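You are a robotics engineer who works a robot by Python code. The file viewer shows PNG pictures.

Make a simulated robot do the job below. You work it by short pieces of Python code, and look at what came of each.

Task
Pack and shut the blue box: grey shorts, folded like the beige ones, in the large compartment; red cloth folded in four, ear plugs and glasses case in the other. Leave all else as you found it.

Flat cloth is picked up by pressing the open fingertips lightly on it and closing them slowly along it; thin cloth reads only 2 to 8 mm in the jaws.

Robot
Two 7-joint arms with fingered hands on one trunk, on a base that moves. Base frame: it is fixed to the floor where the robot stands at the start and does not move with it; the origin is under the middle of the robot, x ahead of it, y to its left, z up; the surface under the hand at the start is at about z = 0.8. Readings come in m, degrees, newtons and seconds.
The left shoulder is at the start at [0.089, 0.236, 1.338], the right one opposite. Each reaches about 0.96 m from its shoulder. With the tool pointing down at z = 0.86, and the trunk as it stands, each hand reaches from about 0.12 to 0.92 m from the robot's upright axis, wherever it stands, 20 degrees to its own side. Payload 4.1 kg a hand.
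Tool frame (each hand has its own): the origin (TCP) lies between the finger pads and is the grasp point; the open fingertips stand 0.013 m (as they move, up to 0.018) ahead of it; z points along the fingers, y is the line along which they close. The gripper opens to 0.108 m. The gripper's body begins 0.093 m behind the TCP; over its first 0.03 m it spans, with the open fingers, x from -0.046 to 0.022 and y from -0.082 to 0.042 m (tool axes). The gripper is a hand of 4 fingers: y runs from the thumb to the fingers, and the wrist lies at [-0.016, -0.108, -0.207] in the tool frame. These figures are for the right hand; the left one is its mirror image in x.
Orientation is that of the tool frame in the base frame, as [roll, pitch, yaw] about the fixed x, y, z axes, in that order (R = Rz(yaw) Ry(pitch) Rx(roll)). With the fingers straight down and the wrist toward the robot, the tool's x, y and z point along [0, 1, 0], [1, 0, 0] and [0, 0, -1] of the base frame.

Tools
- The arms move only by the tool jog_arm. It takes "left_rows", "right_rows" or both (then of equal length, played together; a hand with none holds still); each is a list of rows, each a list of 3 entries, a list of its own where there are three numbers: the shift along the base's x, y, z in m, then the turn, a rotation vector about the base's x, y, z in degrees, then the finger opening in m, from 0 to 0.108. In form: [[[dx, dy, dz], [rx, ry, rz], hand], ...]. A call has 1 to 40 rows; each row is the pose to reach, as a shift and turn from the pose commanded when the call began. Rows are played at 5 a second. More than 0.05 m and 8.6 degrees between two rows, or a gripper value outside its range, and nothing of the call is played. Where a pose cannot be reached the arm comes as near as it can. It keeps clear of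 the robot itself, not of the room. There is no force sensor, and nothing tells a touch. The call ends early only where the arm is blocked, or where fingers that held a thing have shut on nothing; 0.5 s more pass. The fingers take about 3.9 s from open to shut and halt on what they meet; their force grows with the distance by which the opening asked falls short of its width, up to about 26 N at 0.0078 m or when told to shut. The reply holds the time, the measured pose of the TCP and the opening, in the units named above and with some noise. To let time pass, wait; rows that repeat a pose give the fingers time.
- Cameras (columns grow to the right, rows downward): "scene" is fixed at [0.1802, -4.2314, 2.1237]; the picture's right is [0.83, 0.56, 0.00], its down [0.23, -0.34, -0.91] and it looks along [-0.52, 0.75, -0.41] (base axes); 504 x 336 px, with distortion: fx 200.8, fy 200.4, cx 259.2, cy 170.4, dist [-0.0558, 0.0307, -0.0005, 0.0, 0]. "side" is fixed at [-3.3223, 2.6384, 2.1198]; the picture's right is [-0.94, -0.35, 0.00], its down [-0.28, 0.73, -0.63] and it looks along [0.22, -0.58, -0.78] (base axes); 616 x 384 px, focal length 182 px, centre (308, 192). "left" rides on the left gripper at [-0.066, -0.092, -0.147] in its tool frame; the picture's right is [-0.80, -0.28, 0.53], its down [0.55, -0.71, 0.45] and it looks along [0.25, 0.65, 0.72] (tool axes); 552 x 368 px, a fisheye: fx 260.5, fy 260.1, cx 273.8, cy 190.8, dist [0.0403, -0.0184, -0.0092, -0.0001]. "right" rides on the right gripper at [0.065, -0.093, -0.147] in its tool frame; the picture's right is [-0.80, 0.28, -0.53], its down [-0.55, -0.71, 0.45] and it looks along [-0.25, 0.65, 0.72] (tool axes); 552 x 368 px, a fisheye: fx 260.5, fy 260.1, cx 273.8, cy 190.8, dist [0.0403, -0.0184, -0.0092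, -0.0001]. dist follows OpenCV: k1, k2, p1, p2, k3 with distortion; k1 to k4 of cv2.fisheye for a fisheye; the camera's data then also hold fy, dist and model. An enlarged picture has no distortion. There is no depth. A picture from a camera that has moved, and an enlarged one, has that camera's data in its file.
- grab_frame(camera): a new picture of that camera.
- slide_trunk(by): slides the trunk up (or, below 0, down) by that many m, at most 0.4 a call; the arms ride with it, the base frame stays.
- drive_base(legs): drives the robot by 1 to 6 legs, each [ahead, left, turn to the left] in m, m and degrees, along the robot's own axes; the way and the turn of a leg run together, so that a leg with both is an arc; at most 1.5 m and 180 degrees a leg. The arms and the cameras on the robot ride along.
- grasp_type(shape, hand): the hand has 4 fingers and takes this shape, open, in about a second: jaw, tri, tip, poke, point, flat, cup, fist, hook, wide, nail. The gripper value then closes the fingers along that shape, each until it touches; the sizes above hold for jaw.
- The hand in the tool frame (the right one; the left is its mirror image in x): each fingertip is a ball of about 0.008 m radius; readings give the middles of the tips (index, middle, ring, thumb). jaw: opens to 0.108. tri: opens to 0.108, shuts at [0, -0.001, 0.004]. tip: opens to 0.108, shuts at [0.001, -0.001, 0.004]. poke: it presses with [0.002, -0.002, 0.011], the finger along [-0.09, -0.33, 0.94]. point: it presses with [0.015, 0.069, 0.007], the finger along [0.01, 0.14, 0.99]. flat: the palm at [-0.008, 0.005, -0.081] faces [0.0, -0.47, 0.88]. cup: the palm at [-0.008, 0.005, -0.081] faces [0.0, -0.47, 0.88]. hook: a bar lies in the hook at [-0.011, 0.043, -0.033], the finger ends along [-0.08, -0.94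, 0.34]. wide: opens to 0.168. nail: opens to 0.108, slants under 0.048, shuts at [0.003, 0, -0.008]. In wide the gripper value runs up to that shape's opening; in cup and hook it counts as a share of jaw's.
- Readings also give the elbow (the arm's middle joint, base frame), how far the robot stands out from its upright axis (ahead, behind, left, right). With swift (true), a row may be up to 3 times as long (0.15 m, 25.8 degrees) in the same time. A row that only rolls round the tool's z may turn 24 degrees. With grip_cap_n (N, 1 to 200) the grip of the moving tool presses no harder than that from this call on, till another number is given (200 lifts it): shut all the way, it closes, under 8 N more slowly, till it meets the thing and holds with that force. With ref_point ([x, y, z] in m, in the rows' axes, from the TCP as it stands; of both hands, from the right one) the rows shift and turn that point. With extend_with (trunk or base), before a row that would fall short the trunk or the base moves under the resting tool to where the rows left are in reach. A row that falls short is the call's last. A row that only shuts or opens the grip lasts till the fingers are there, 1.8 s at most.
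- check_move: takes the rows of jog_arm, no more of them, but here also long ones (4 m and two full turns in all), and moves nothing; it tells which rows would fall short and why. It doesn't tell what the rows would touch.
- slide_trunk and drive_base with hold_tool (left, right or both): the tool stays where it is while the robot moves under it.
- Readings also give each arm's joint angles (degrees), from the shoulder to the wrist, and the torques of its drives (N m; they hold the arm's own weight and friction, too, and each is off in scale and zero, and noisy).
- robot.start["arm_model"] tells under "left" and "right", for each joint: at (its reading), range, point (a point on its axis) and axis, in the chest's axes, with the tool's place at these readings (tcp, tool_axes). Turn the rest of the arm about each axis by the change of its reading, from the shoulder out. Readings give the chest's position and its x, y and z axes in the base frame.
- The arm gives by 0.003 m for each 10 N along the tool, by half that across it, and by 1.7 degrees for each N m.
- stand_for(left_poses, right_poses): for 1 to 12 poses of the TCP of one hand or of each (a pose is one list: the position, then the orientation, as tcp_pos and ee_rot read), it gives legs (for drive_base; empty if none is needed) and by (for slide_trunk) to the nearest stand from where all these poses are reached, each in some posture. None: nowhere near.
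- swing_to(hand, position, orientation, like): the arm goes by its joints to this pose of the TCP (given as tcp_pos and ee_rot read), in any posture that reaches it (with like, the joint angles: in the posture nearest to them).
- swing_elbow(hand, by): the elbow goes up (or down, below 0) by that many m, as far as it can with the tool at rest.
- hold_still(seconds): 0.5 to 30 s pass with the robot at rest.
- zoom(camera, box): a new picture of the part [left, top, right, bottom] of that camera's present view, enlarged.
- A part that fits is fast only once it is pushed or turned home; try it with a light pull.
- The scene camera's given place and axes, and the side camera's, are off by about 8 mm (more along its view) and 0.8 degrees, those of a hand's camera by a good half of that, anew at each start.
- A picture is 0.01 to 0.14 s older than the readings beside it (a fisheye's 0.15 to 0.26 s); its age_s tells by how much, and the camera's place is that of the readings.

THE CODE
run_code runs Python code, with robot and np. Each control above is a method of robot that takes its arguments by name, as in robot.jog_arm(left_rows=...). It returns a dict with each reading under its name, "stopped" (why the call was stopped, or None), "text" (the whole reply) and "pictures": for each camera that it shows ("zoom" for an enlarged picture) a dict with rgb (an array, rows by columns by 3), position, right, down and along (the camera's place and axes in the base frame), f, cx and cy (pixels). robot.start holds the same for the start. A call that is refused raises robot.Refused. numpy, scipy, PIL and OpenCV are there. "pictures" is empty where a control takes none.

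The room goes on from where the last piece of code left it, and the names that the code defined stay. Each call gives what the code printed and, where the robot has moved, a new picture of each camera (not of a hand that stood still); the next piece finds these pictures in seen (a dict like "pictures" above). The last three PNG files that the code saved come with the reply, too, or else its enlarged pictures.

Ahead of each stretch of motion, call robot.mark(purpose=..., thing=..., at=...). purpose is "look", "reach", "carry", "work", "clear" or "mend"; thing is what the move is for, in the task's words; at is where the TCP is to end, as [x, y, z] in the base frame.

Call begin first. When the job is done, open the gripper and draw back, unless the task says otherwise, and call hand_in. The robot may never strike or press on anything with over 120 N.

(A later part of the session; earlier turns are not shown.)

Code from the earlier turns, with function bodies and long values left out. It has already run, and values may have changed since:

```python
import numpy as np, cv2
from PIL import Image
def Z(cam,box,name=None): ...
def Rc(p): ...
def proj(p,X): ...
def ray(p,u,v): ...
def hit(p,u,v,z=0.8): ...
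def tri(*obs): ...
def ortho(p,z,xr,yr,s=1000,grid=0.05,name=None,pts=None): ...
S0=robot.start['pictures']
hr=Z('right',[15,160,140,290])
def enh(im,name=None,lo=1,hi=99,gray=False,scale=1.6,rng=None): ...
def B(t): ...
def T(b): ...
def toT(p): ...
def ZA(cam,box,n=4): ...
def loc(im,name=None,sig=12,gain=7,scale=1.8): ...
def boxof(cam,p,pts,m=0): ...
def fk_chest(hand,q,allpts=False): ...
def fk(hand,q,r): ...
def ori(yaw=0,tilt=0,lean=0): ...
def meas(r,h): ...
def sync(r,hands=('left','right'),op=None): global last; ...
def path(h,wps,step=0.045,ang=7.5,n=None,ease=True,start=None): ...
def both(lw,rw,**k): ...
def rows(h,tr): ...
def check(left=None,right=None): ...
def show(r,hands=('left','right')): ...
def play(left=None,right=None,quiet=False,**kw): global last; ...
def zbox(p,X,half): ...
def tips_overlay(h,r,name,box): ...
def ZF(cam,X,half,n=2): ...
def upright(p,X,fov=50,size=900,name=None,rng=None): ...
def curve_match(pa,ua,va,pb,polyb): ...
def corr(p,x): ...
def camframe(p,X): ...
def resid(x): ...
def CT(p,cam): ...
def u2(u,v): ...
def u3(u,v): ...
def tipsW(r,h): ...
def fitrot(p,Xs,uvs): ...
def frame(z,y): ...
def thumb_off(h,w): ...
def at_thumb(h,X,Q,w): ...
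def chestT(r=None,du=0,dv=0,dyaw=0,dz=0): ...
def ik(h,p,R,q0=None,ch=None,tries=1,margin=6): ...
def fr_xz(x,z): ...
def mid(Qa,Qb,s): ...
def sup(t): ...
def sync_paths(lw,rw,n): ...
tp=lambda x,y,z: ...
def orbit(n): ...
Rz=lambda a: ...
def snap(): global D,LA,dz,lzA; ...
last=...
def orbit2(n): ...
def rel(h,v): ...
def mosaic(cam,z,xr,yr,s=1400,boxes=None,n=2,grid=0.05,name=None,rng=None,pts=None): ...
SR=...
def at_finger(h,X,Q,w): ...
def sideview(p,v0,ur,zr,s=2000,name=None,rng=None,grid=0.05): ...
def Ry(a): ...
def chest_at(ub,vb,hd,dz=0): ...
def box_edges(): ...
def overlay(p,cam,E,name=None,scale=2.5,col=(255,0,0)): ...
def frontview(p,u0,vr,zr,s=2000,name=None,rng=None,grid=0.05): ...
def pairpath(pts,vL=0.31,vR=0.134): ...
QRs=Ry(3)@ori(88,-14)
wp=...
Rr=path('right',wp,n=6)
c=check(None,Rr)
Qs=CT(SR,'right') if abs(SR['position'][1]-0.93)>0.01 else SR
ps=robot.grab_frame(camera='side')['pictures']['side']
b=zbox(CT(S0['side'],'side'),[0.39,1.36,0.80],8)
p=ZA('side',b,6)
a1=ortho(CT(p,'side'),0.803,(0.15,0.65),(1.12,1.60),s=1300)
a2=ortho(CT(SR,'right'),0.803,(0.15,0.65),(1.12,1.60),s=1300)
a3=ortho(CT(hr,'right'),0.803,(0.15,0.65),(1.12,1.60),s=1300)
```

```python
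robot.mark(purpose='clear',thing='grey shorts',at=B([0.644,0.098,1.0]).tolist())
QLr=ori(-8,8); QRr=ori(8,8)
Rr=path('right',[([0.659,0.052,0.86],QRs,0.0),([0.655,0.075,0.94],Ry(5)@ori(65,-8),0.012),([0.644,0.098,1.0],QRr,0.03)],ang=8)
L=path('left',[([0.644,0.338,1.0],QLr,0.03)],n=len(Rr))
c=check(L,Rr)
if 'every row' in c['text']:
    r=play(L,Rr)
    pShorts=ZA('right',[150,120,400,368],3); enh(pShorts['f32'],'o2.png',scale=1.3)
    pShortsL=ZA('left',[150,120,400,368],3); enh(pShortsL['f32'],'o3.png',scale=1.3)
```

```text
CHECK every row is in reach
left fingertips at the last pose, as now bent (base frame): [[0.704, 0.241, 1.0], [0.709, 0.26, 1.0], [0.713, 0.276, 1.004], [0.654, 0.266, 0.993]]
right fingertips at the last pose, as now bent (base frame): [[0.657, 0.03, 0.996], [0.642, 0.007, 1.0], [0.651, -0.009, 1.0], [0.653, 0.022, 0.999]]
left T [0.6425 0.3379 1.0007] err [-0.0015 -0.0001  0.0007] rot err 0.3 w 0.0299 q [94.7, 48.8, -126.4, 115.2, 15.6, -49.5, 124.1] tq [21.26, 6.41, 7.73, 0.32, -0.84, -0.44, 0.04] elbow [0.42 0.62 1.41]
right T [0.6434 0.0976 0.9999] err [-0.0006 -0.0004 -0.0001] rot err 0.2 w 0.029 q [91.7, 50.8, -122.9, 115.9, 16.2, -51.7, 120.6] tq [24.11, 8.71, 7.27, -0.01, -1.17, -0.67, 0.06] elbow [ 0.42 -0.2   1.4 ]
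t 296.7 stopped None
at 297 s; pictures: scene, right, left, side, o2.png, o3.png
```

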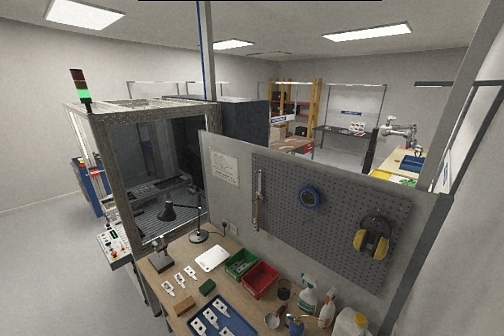

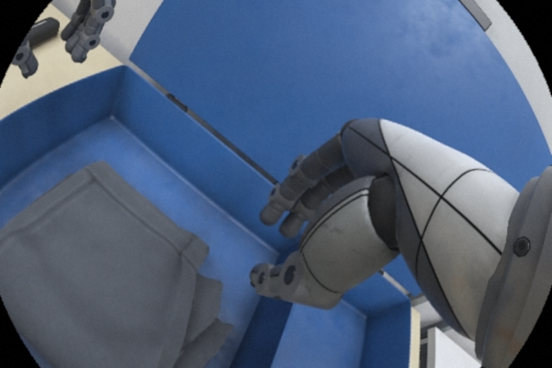

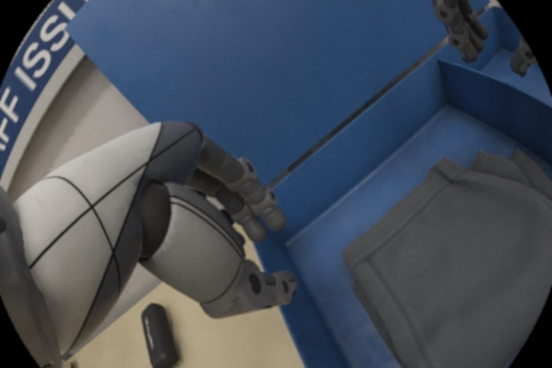

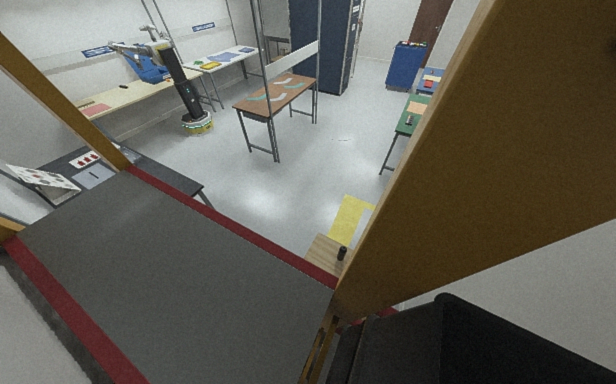

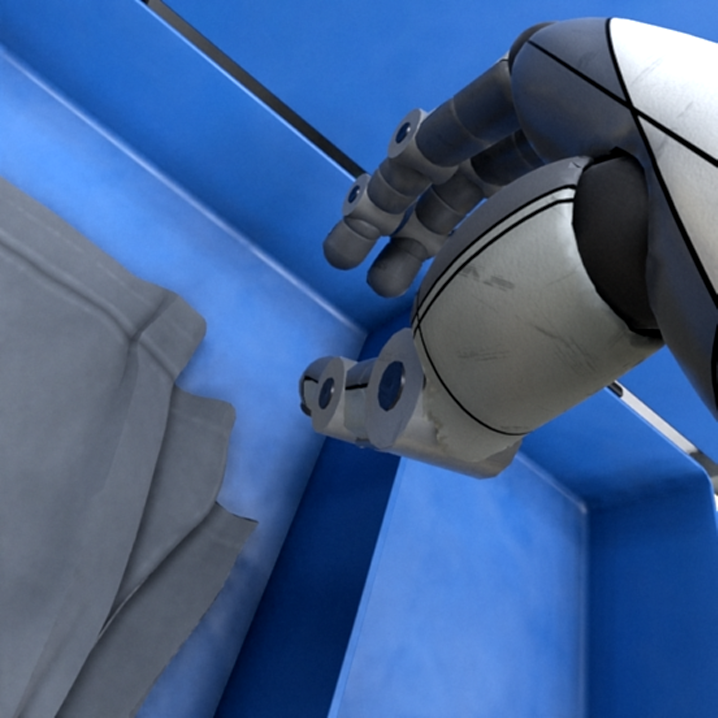

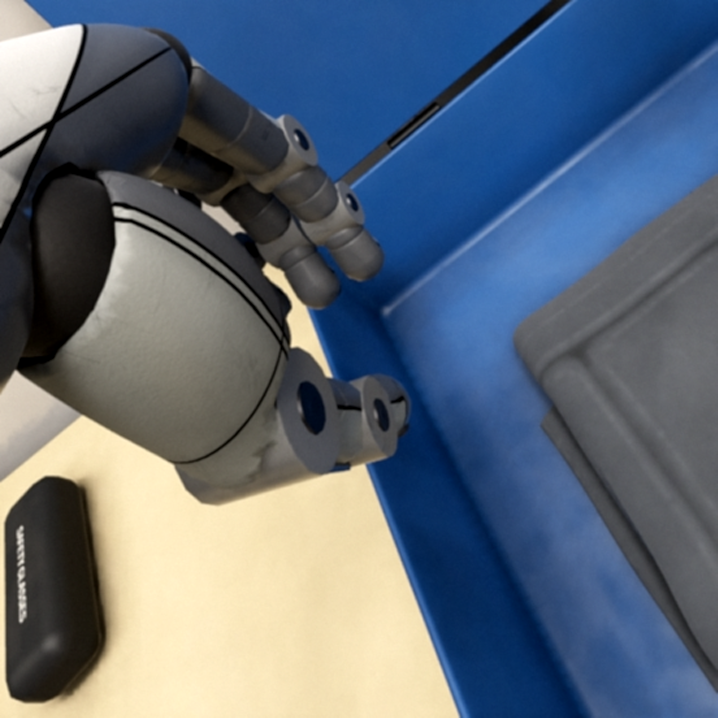

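```python
KEEP={}
KEEP['tabR']=ZA('right',[420,0,530,70],5)
KEEP['caseL']=ZA('left',[120,280,210,368],5)
KEEP['fullR']=robot.grab_frame(camera='right')['pictures']['right']; KEEP['fullL']=robot.grab_frame(camera='left')['pictures']['left']
robot.mark(purpose='reach',thing='red cloth, far corners',at=B([0.50,1.475,1.0]).tolist())
r=robot.drive_base(legs=[[-0.136,1.135,-0.4]]); sync(r); show(r)
x,y,h=r['robot x, y, heading']; print(T([x,y,0]),h+7)
im1,_=mosaic('right',0.803,(0.2,0.68),(1.14,1.58),s=1800,boxes=[[0,130,300,368]])
im2,_=mosaic('left',0.803,(0.2,0.68),(1.14,1.58),s=1800,boxes=[[250,130,552,368]])
Image.fromarray(np.hstack([im2,im1])).save('o1.png')
enh(KEEP['tabR']['f32'],'o2.png',scale=1.3)
```

```text
left T [0.5229 1.4557 0.9999] err [0. 0. 0.] rot err 0.0 w 0.0299 q [94.6, 48.8, -126.4, 115.1, 15.5, -49.5, 124.1] tq [21.82, 5.65, 7.77, 0.26, -0.75, -0.53, -0.05] elbow [0.31 1.75 1.41]
right T [0.5155 1.2158 0.9997] err [0. 0. 0.] rot err 0.0 w 0.029 q [91.7, 50.7, -122.9, 116.0, 16.3, -51.7, 120.6] tq [23.64, 9.87, 7.36, -0.01, -1.24, -0.6, 0.14] elbow [0.28 0.93 1.4 ]
t 302.8 stopped None
[-0.13167699  1.35797475  0.        ] -0.9000000000000004
at 303 s; pictures: scene, right, left, side, o1.png, o2.png
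```

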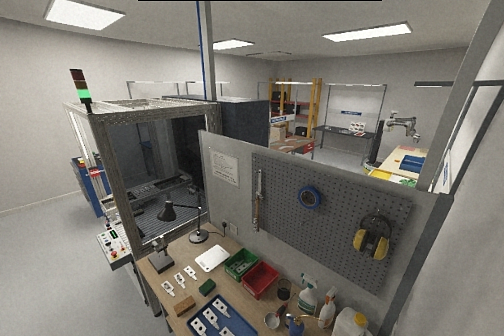

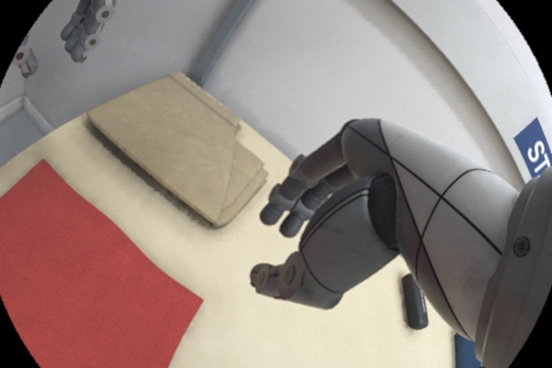

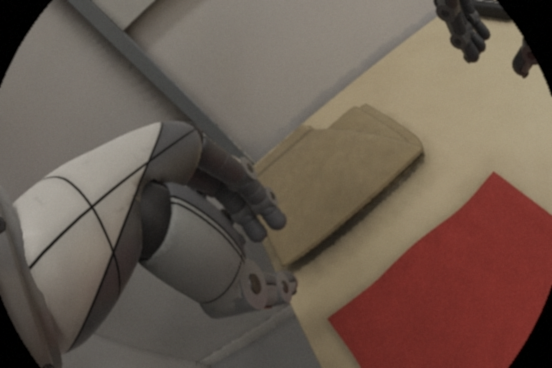

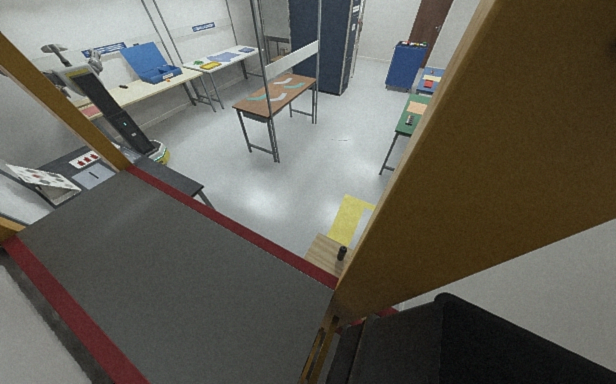

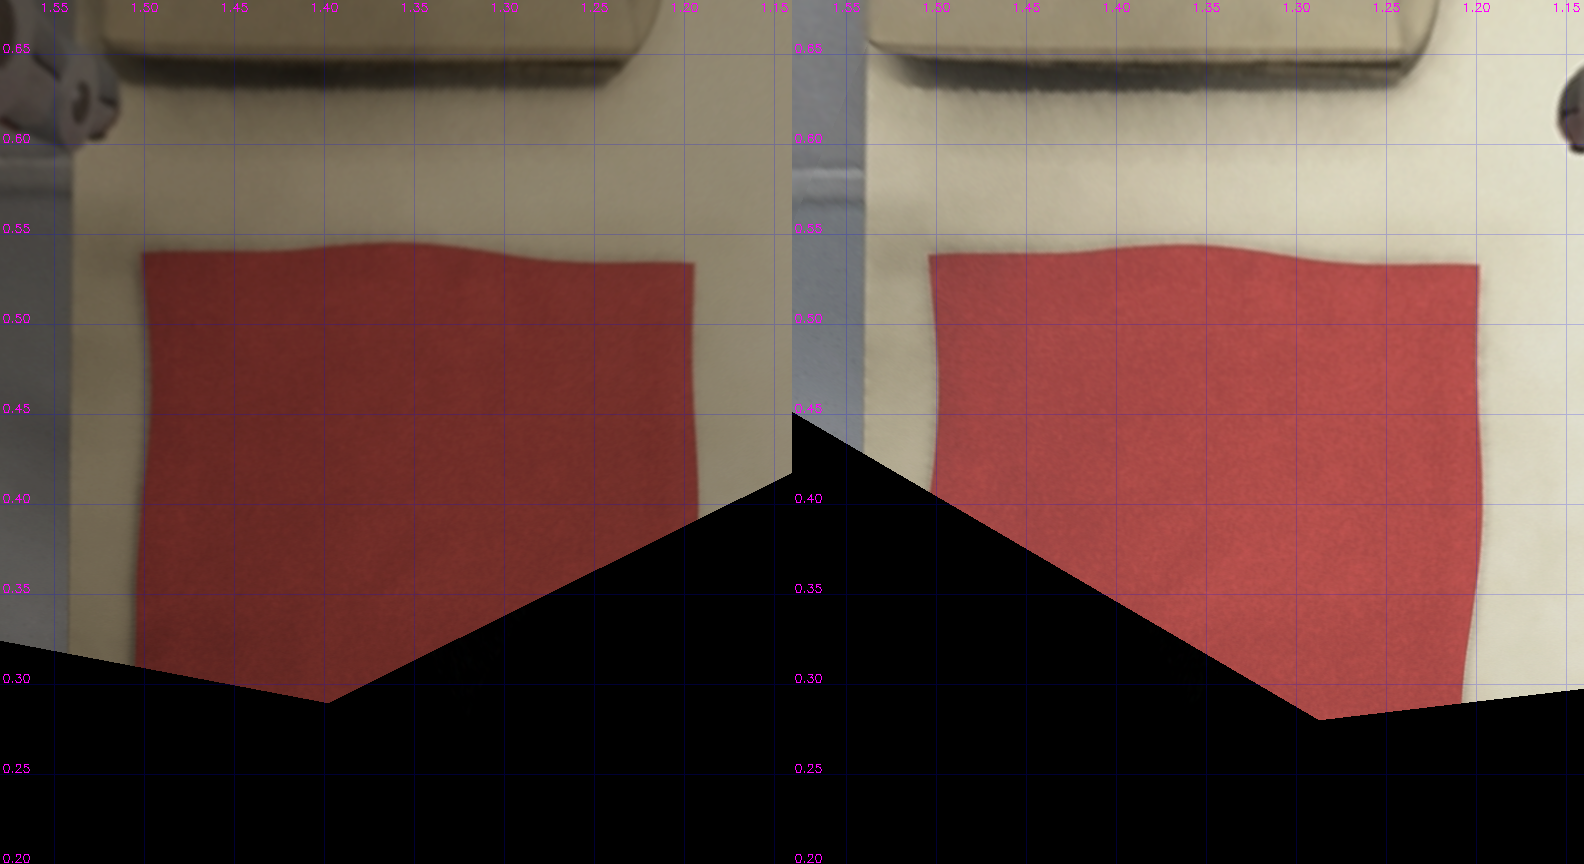

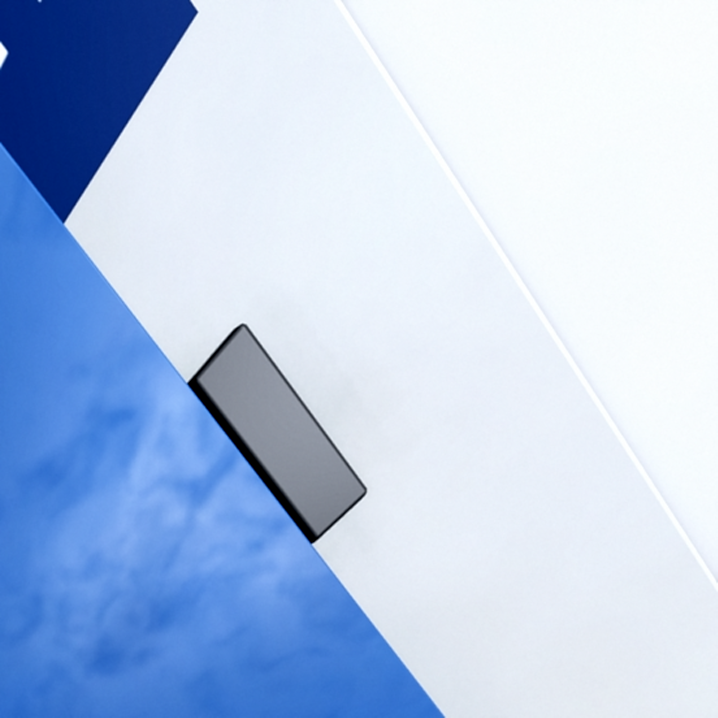

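```python
robot.mark(purpose='reach',thing='red cloth, far corners',at=B([0.515,1.479,0.811]).tolist())
w0=0.023
QLr=ori(-1,3); QRr=ori(1,3)
pLg=np.array([0.5155,1.479,0.811]); pRg=np.array([0.5095,1.220,0.811])
L,Rr=sync_paths([(pLg+[0,-0.004,0.07],QLr,w0),(pLg+[0,0,0.012],QLr,w0)],[(pRg+[0,0,0.07],QRr,w0),(pRg+[0,0,0.012],QRr,w0)],6)
L+=[[pLg+[0,0,0.003],QLr,w0],[pLg,QLr,w0]]; Rr+=[[pRg+[0,0,0.003],QRr,w0],[pRg,QRr,w0]]
for i,w in enumerate((0.019,0.0145,0.01,0.005,0,0,0)):
    tl=3+min(i+1,4)*1.0
    L.append([pLg,ori(-1,tl),w]); Rr.append([pRg,ori(1,tl),w])
c=check(L,Rr)
if 'every row' in c['text']:
    r=play(L,Rr)
    print([T(t).round(4) for t in tipsW(last,'right')])
    pR=ZA('right',[210,180,340,310],3); pL=ZA('left',[210,180,340,310],3)
    Image.fromarray(np.hstack([enh(pL['f32'],scale=1.4),enh(pR['f32'],scale=1.4)])).save('o1.png')
```

```text
CHECK every row is in reach
left fingertips at the last pose, as now bent (base frame): [[0.714, 1.394, 0.81], [0.717, 1.413, 0.81], [0.72, 1.43, 0.814], [0.669, 1.411, 0.805]]
right fingertips at the last pose, as now bent (base frame): [[0.678, 1.156, 0.809], [0.677, 1.137, 0.81], [0.674, 1.12, 0.814], [0.632, 1.151, 0.806]]
Traceback (most recent call last):
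  File "code142", line 13, in <module>
    r=play(L,Rr)
  File "code15", line 60, in play
    r=robot.jog_arm(**{h+'_rows':rows(h,t[i:i+40]) for h,t in tr.items()},**kw); last=r; LOG.append(r)
Refused: row 2 steps farther than a row can; nothing moved
at 303 s; pictures: scene, side
```

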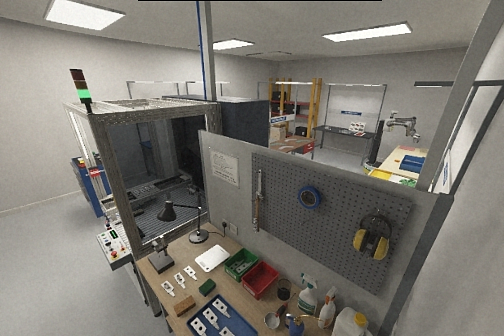

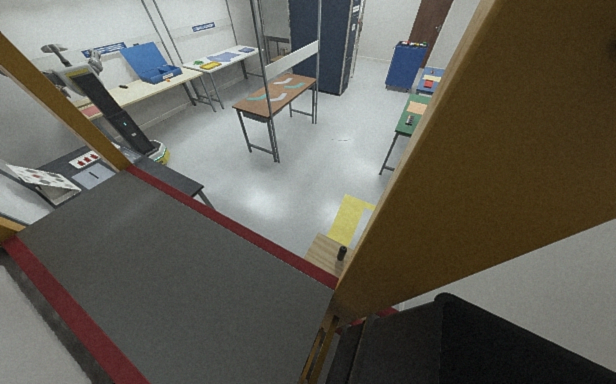

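```python
L,Rr=sync_paths([(pLg+[0,-0.004,0.085],QLr,w0),(pLg+[0,0,0.012],QLr,w0)],[(pRg+[0,0,0.085],QRr,w0),(pRg+[0,0,0.012],QRr,w0)],6)
L+=[[pLg+[0,0,0.003],QLr,w0],[pLg,QLr,w0]]; Rr+=[[pRg+[0,0,0.003],QRr,w0],[pRg,QRr,w0]]
for i,w in enumerate((0.019,0.0145,0.01,0.005,0,0,0)):
    tl=3+min(i+1,4)*1.0
    L.append([pLg,ori(-1,tl),w]); Rr.append([pRg,ori(1,tl),w])
r=play(L,Rr)
print([T(t).round(4) for t in tipsW(last,'right')])
pR=ZA('right',[210,180,340,310],3); pL=ZA('left',[210,180,340,310],3)
Image.fromarray(np.hstack([enh(pL['f32'],scale=1.4),enh(pR['f32'],scale=1.4)])).save('o1.png')
```

```text
left T [0.5153 1.4788 0.8144] err [-0.0002 -0.0002  0.0034] rot err 0.1 w 0.0041 q [70.5, 38.6, -121.7, 94.7, 5.5, -53.6, 130.4] tq [16.44, 5.98, 4.31, 1.49, 0.08, 0.04, -0.2] elbow [0.31 1.73 1.24]
right T [0.5096 1.2214 0.8139] err [0.0001 0.0014 0.0029] rot err 0.2 w 0.0062 q [70.6, 37.2, -121.4, 93.8, 5.2, -52.2, 128.7] tq [20.85, 9.29, 5.16, 1.02, -0.13, -0.32, -0.06] elbow [0.29 0.97 1.24]
t 306.6 stopped None
[array([0.5198, 1.2322, 0.8115]), array([0.5202, 1.2125, 0.812 ]), array([0.5162, 1.1936, 0.8148]), array([0.5081, 1.2235, 0.8134])]
at 307 s; pictures: scene, right, left, side, o1.png
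```

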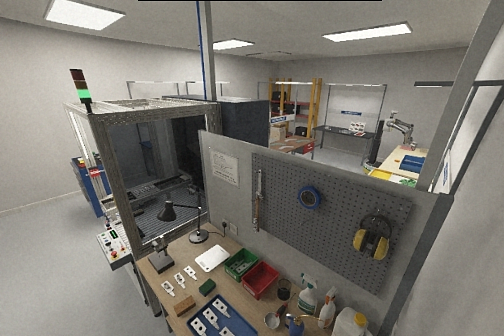

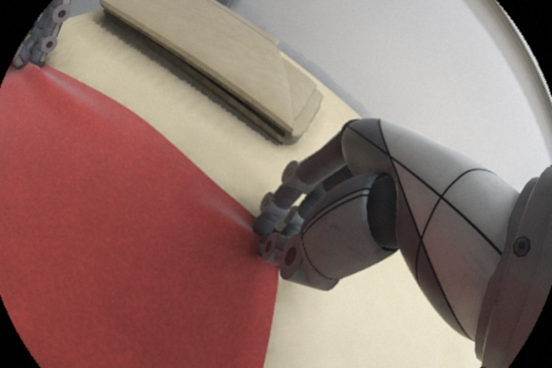

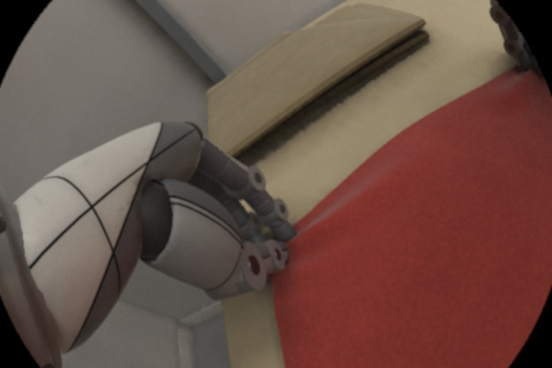

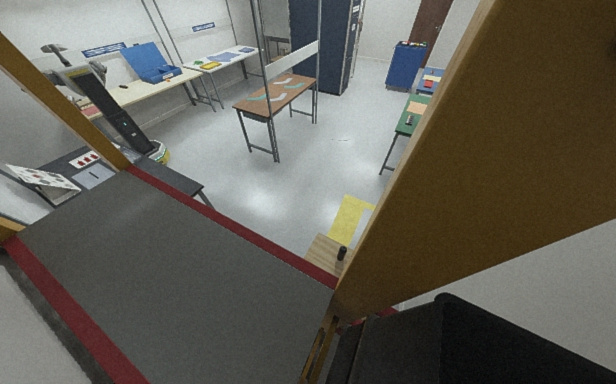

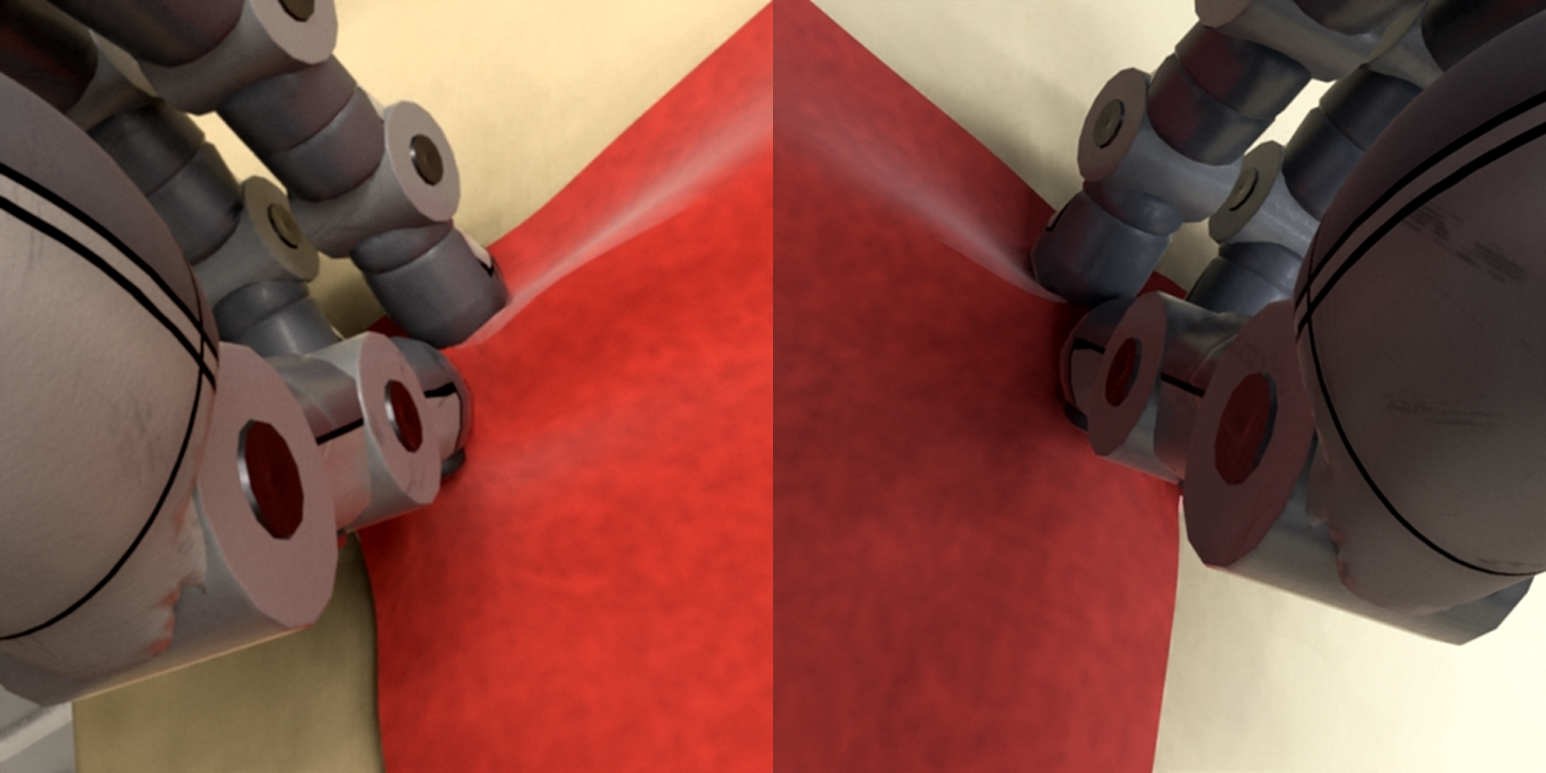

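```python
robot.mark(purpose='work',thing='red cloth: first fold, far edge onto near edge',at=B([0.50,1.479,0.865]).tolist())
L,Rr=sync_paths([([0.503,1.480,0.865],ori(-1,9),0)],[([0.497,1.221,0.865],ori(1,9),0)],4)
r=play(L,Rr)
pR=ZA('right',[160,150,380,350],3); pL=ZA('left',[170,150,390,350],3)
Image.fromarray(np.hstack([enh(pL['f32'],scale=1.4),enh(pR['f32'],scale=1.4)])).save('o1.png')
```

```text
left T [0.5025 1.481  0.8653] err [-0.0005  0.001   0.0003] rot err 0.1 w 0.0 q [74.9, 43.0, -122.4, 105.0, 5.3, -59.5, 130.8] tq [20.26, 6.56, 6.93, 1.19, -0.85, -0.6, -0.01] elbow [0.31 1.75 1.28]
right T [0.4967 1.2218 0.8652] err [-0.0003  0.0008  0.0002] rot err 0.1 w 0.0016 q [75.4, 41.1, -122.4, 104.2, 5.2, -58.5, 129.9] tq [24.17, 10.88, 7.37, 1.99, -1.19, -0.7, 0.04] elbow [0.29 0.95 1.28]
t 308.1 stopped None
at 309 s; pictures: scene, right, left, side, o1.png
```

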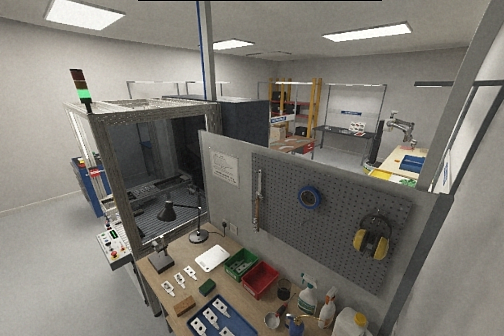

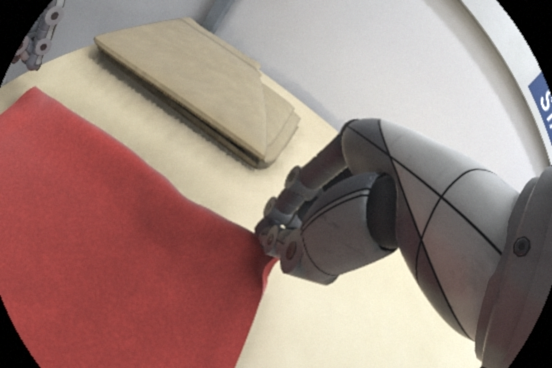

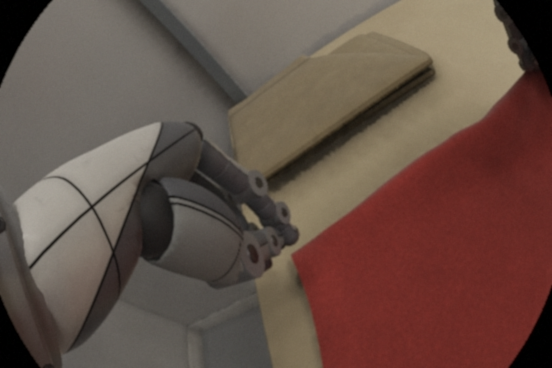

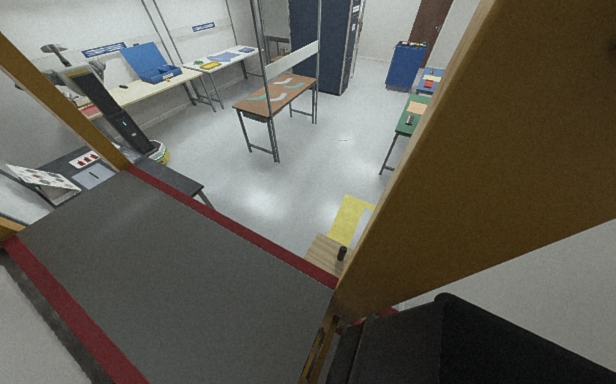

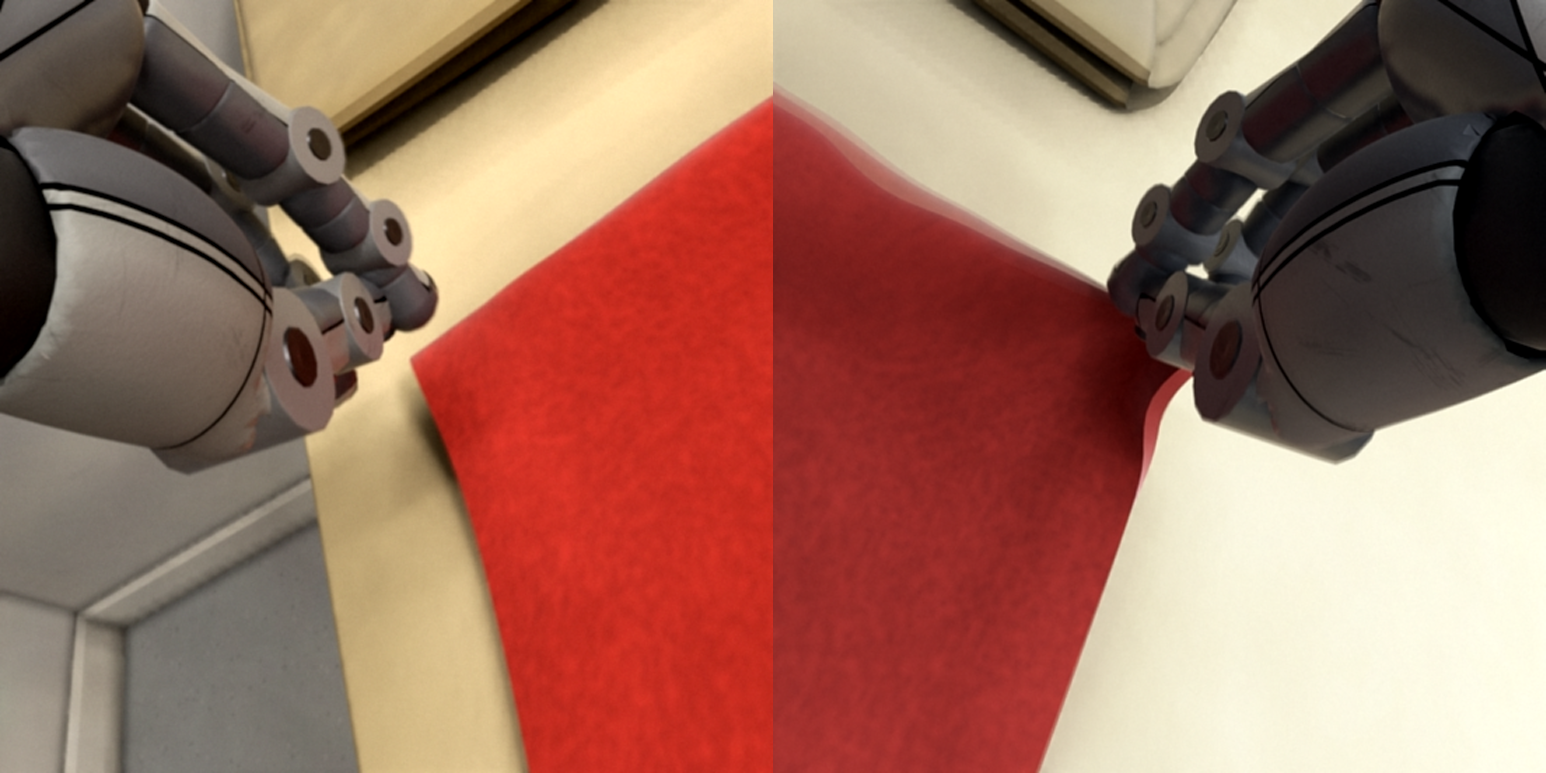

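```python
im2,_=mosaic('left',0.804,(0.36,0.62),(1.30,1.56),s=3000,boxes=[[250,180,450,368]],grid=0.02,name='o1.png')
pR=ZA('right',[235,205,305,275],5); enh(pR['f32'],'o2.png',scale=1.5)
b=zbox(CT(S0['scene'],'scene'),[0.45,1.25,0.84],5); p=ZA('scene',b,6)
sideview(CT(p,'scene'),1.22,(0.33,0.60),(0.78,0.95),s=3000,name='o3.png')
print(last['right_fingertips'],last['left_fingertips'])
```

```text
[[0.0112, 0.0071, 0.0047], [-0.0099, 0.0069, 0.0027], [-0.0279, 0.0036, -0.0005], [0.0027, 0.0028, -0.0019]] [[-0.0129, 0.005, 0.0052], [0.0112, 0.0022, 0.0023], [0.0277, 0.0008, -0.0006], [-0.004, 0.0057, -0.0019]]
at 309 s; pictures: o1.png, o2.png, o3.png
```

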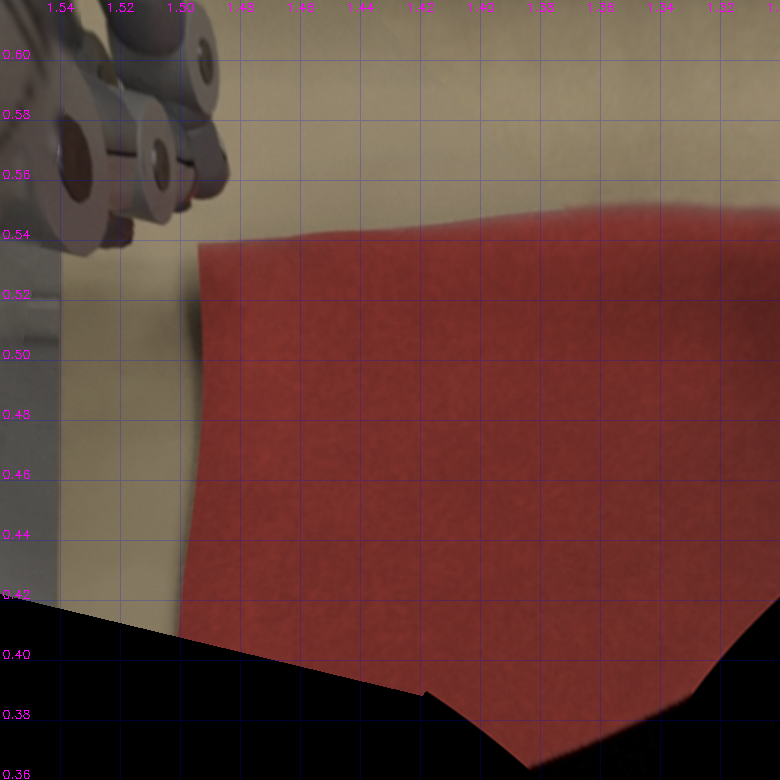

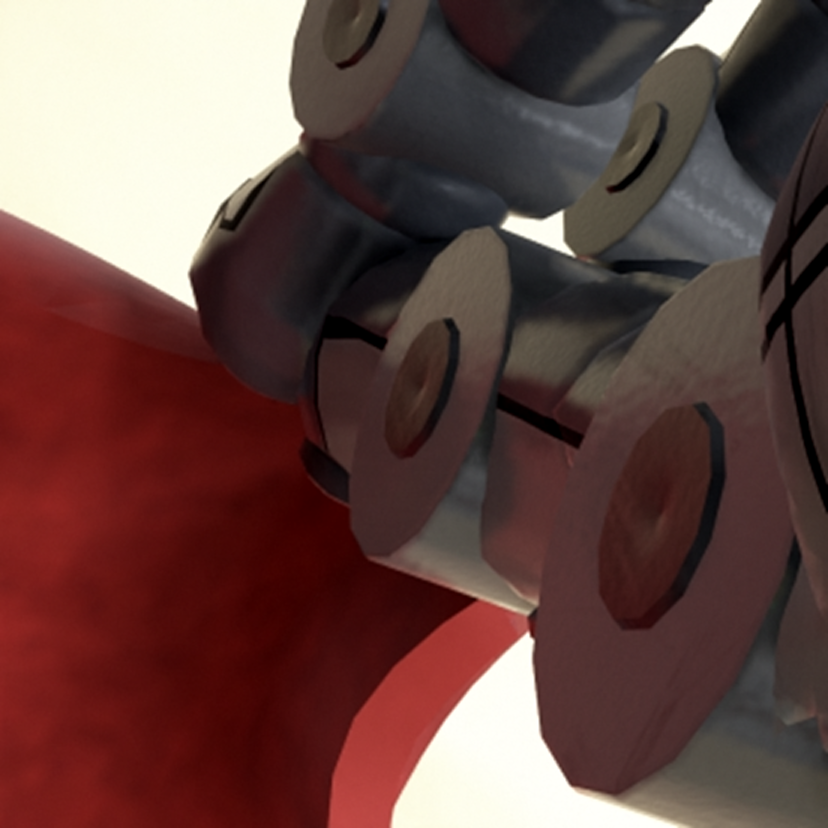

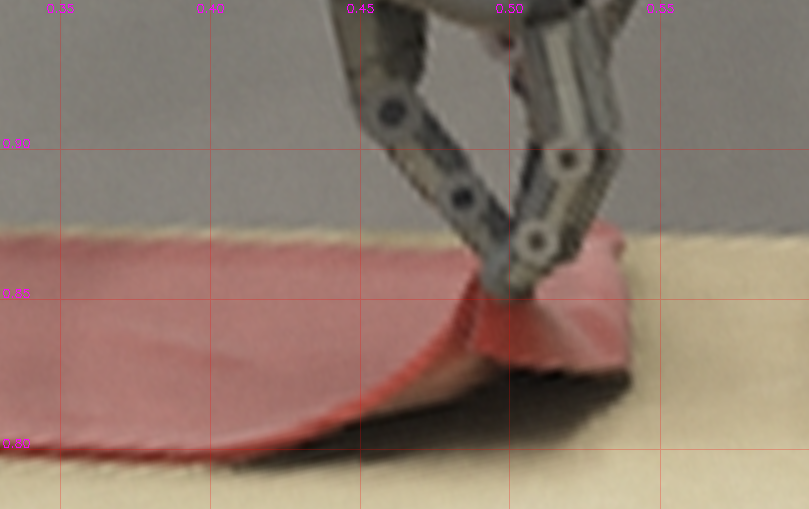

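```python
robot.mark(purpose='mend',thing='red cloth: pinch the far corners deeper',at=B([0.503,1.472,0.835]).tolist())
w0=0.044
QLr=ori(-1,2); QRr=ori(1,2)
L=[];Rr=[]
n=9
for i in range(1,n+1):
    s=i/n; w=min(w0,0.012+0.0055*(i-1)); zz=0.865-0.03*min(1,s*2)
    L.append([np.array([0.503,1.480-0.008*s,zz]),ori(-1,9-7*s),w]); Rr.append([np.array([0.497+0.003*s,1.221+0.002*s,zz]),ori(1,9-7*s),w if i>2 else 0])
r=play(L,Rr)
im1,_=mosaic('right',0.804,(0.36,0.62),(1.16,1.38),s=3000,boxes=[[130,150,330,368]],grid=0.02,pts=[T(t) for t in tipsW(last,'right')])
im2,_=mosaic('left',0.804,(0.36,0.62),(1.32,1.54),s=3000,boxes=[[220,150,420,368]],grid=0.02,pts=[T(t) for t in tipsW(last,'left')])
Image.fromarray(np.hstack([im2,im1])).save('o1.png')
```

```text
left T [0.5025 1.4731 0.8346] err [-0.0005  0.0011 -0.0004] rot err 0.2 w 0.043 q [75.1, 40.0, -122.7, 100.3, 13.3, -52.7, 127.6] tq [22.04, 7.09, 7.03, 1.12, -0.84, -0.49, -0.01] elbow [0.31 1.73 1.27]
right T [0.4999 1.2234 0.8349] err [-0.0001  0.0004 -0.0001] rot err 0.2 w 0.0421 q [75.2, 38.7, -122.1, 99.1, 13.5, -51.4, 125.3] tq [25.12, 10.72, 6.52, 1.64, -1.14, -0.67, 0.05] elbow [0.3  0.97 1.27]
t 311.1 stopped None
at 311 s; pictures: scene, right, left, side, o1.png
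```

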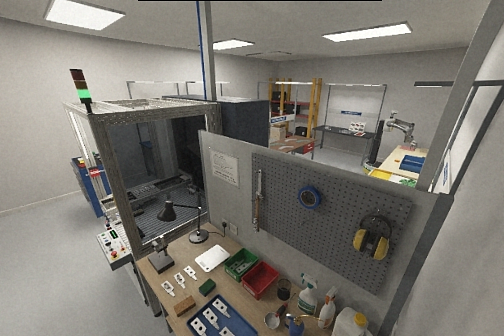

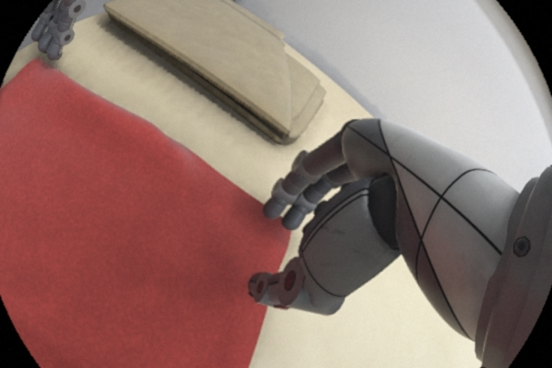

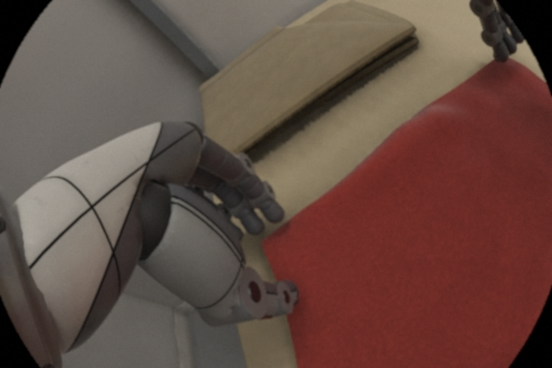

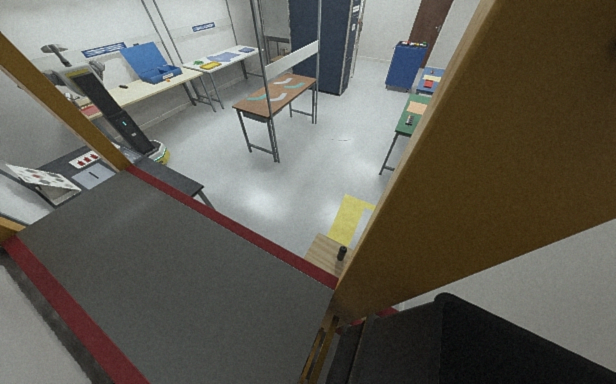

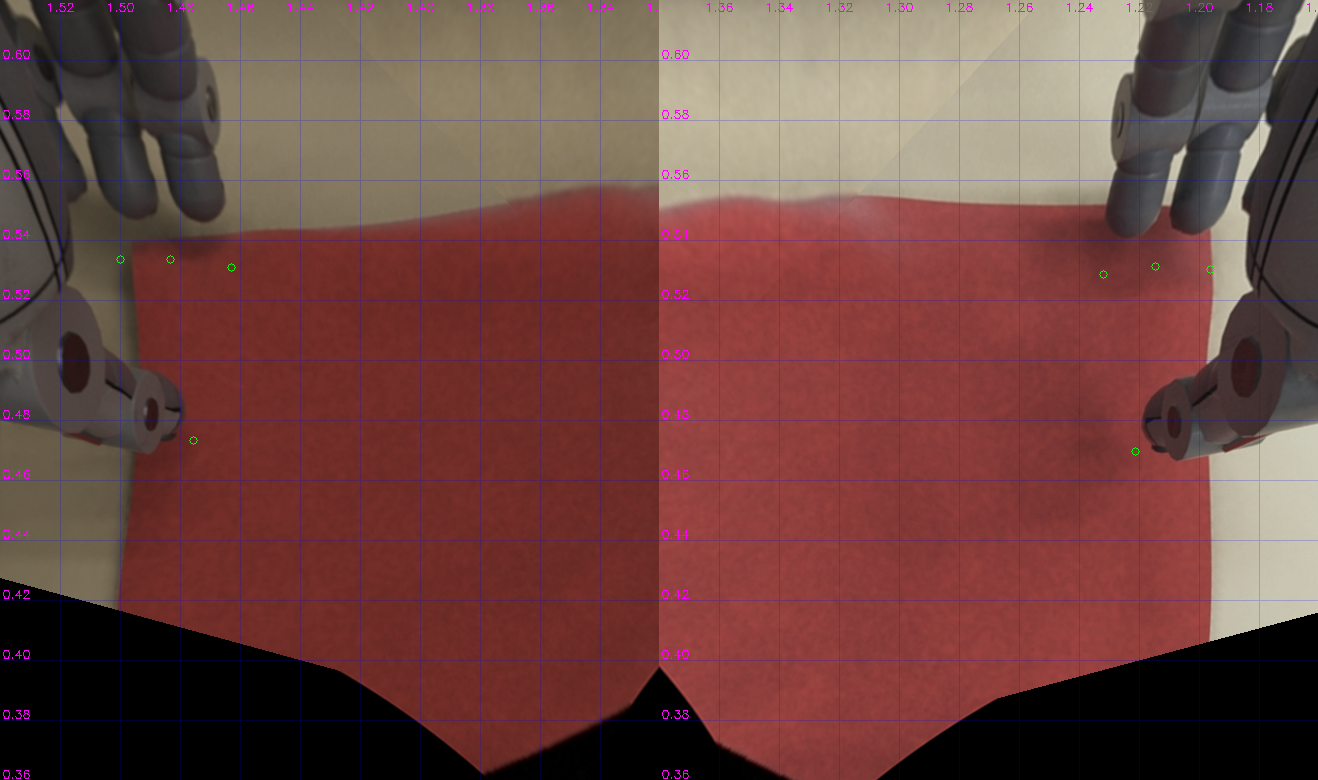

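```python
robot.mark(purpose='reach',thing='red cloth, far corners',at=B([0.487,1.472,0.811]).tolist())
pLg=np.array([0.5045,1.472,0.8113]); pRg=np.array([0.5165,1.222,0.8113])
L=[[pLg+[0,0,0.012],QLr,w0],[pLg+[0,0,0.003],QLr,w0],[pLg,QLr,w0]]; Rr=[[pRg+[-0.005,0,0.014],QRr,w0],[pRg+[0,0,0.004],QRr,w0],[pRg,QRr,w0]]
for w in list(np.arange(w0-0.005,0.001,-0.005))+[0,0,0]:
    w=float(w); s=(w0-w)/w0; d=np.array([-0.8*(w0-w)/2,0,0])
    L.append([pLg+d,ori(-1,2+5*s),w]); Rr.append([pRg+d,ori(1,2+5*s),w])
r=play(L,Rr)
pR=ZA('right',[210,180,340,310],3); pL=ZA('left',[210,180,340,310],3)
Image.fromarray(np.hstack([enh(pL['f32'],scale=1.4),enh(pR['f32'],scale=1.4)])).save('o1.png')
robot.mark(purpose='work',thing='red cloth: first fold, far edge onto near edge',at=B([0.47,1.472,0.87]).tolist())
L,Rr=sync_paths([([0.472,1.473,0.868],ori(-1,9),0)],[([0.484,1.223,0.868],ori(1,9),0)],4)
r=play(L,Rr)
pR=ZA('right',[160,150,380,350],3); pL=ZA('left',[170,150,390,350],3)
Image.fromarray(np.hstack([enh(pL['f32'],scale=1.4),enh(pR['f32'],scale=1.4)])).save('o2.png')
b=zbox(CT(S0['scene'],'scene'),[0.40,1.25,0.84],6); p=ZA('scene',b,4)
sideview(CT(p,'scene'),1.22,(0.20,0.60),(0.78,0.95),s=3000,name='o3.png')
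```

```text
left T [0.4875 1.4723 0.8143] err [0.0006 0.0003 0.003 ] rot err 0.5 w 0.0103 q [70.1, 39.0, -122.5, 99.5, 3.7, -58.2, 132.2] tq [16.47, 5.93, 4.36, 3.11, 0.07, 0.25, -0.12] elbow [0.3  1.74 1.24]
right T [0.4989 1.2226 0.8136] err [0.     0.0006 0.0023] rot err 0.2 w 0.0087 q [70.3, 37.6, -121.3, 96.0, 4.7, -54.6, 129.0] tq [21.13, 10.01, 5.63, 2.24, -0.41, -0.12, -0.06] elbow [0.29 0.97 1.24]
t 314.4 stopped None
left T [0.4715 1.4739 0.8684] err [-0.0005  0.0009  0.0004] rot err 0.2 w 0.0067 q [73.9, 43.3, -122.3, 110.3, 4.0, -64.9, 131.4] tq [19.84, 7.16, 7.35, 2.33, -0.85, -0.61, 0.04] elbow [0.31 1.75 1.27]
right T [0.483  1.2238 0.8686] err [-0.001   0.0008  0.0006] rot err 0.4 w 0.0074 q [75.0, 41.7, -121.7, 106.9, 5.4, -60.8, 129.0] tq [23.81, 9.94, 6.89, 1.71, -1.2, -0.66, -0.04] elbow [0.29 0.95 1.28]
t 315.7 stopped None
at 316 s; pictures: scene, right, left, side, o1.png, o2.png, o3.png
```

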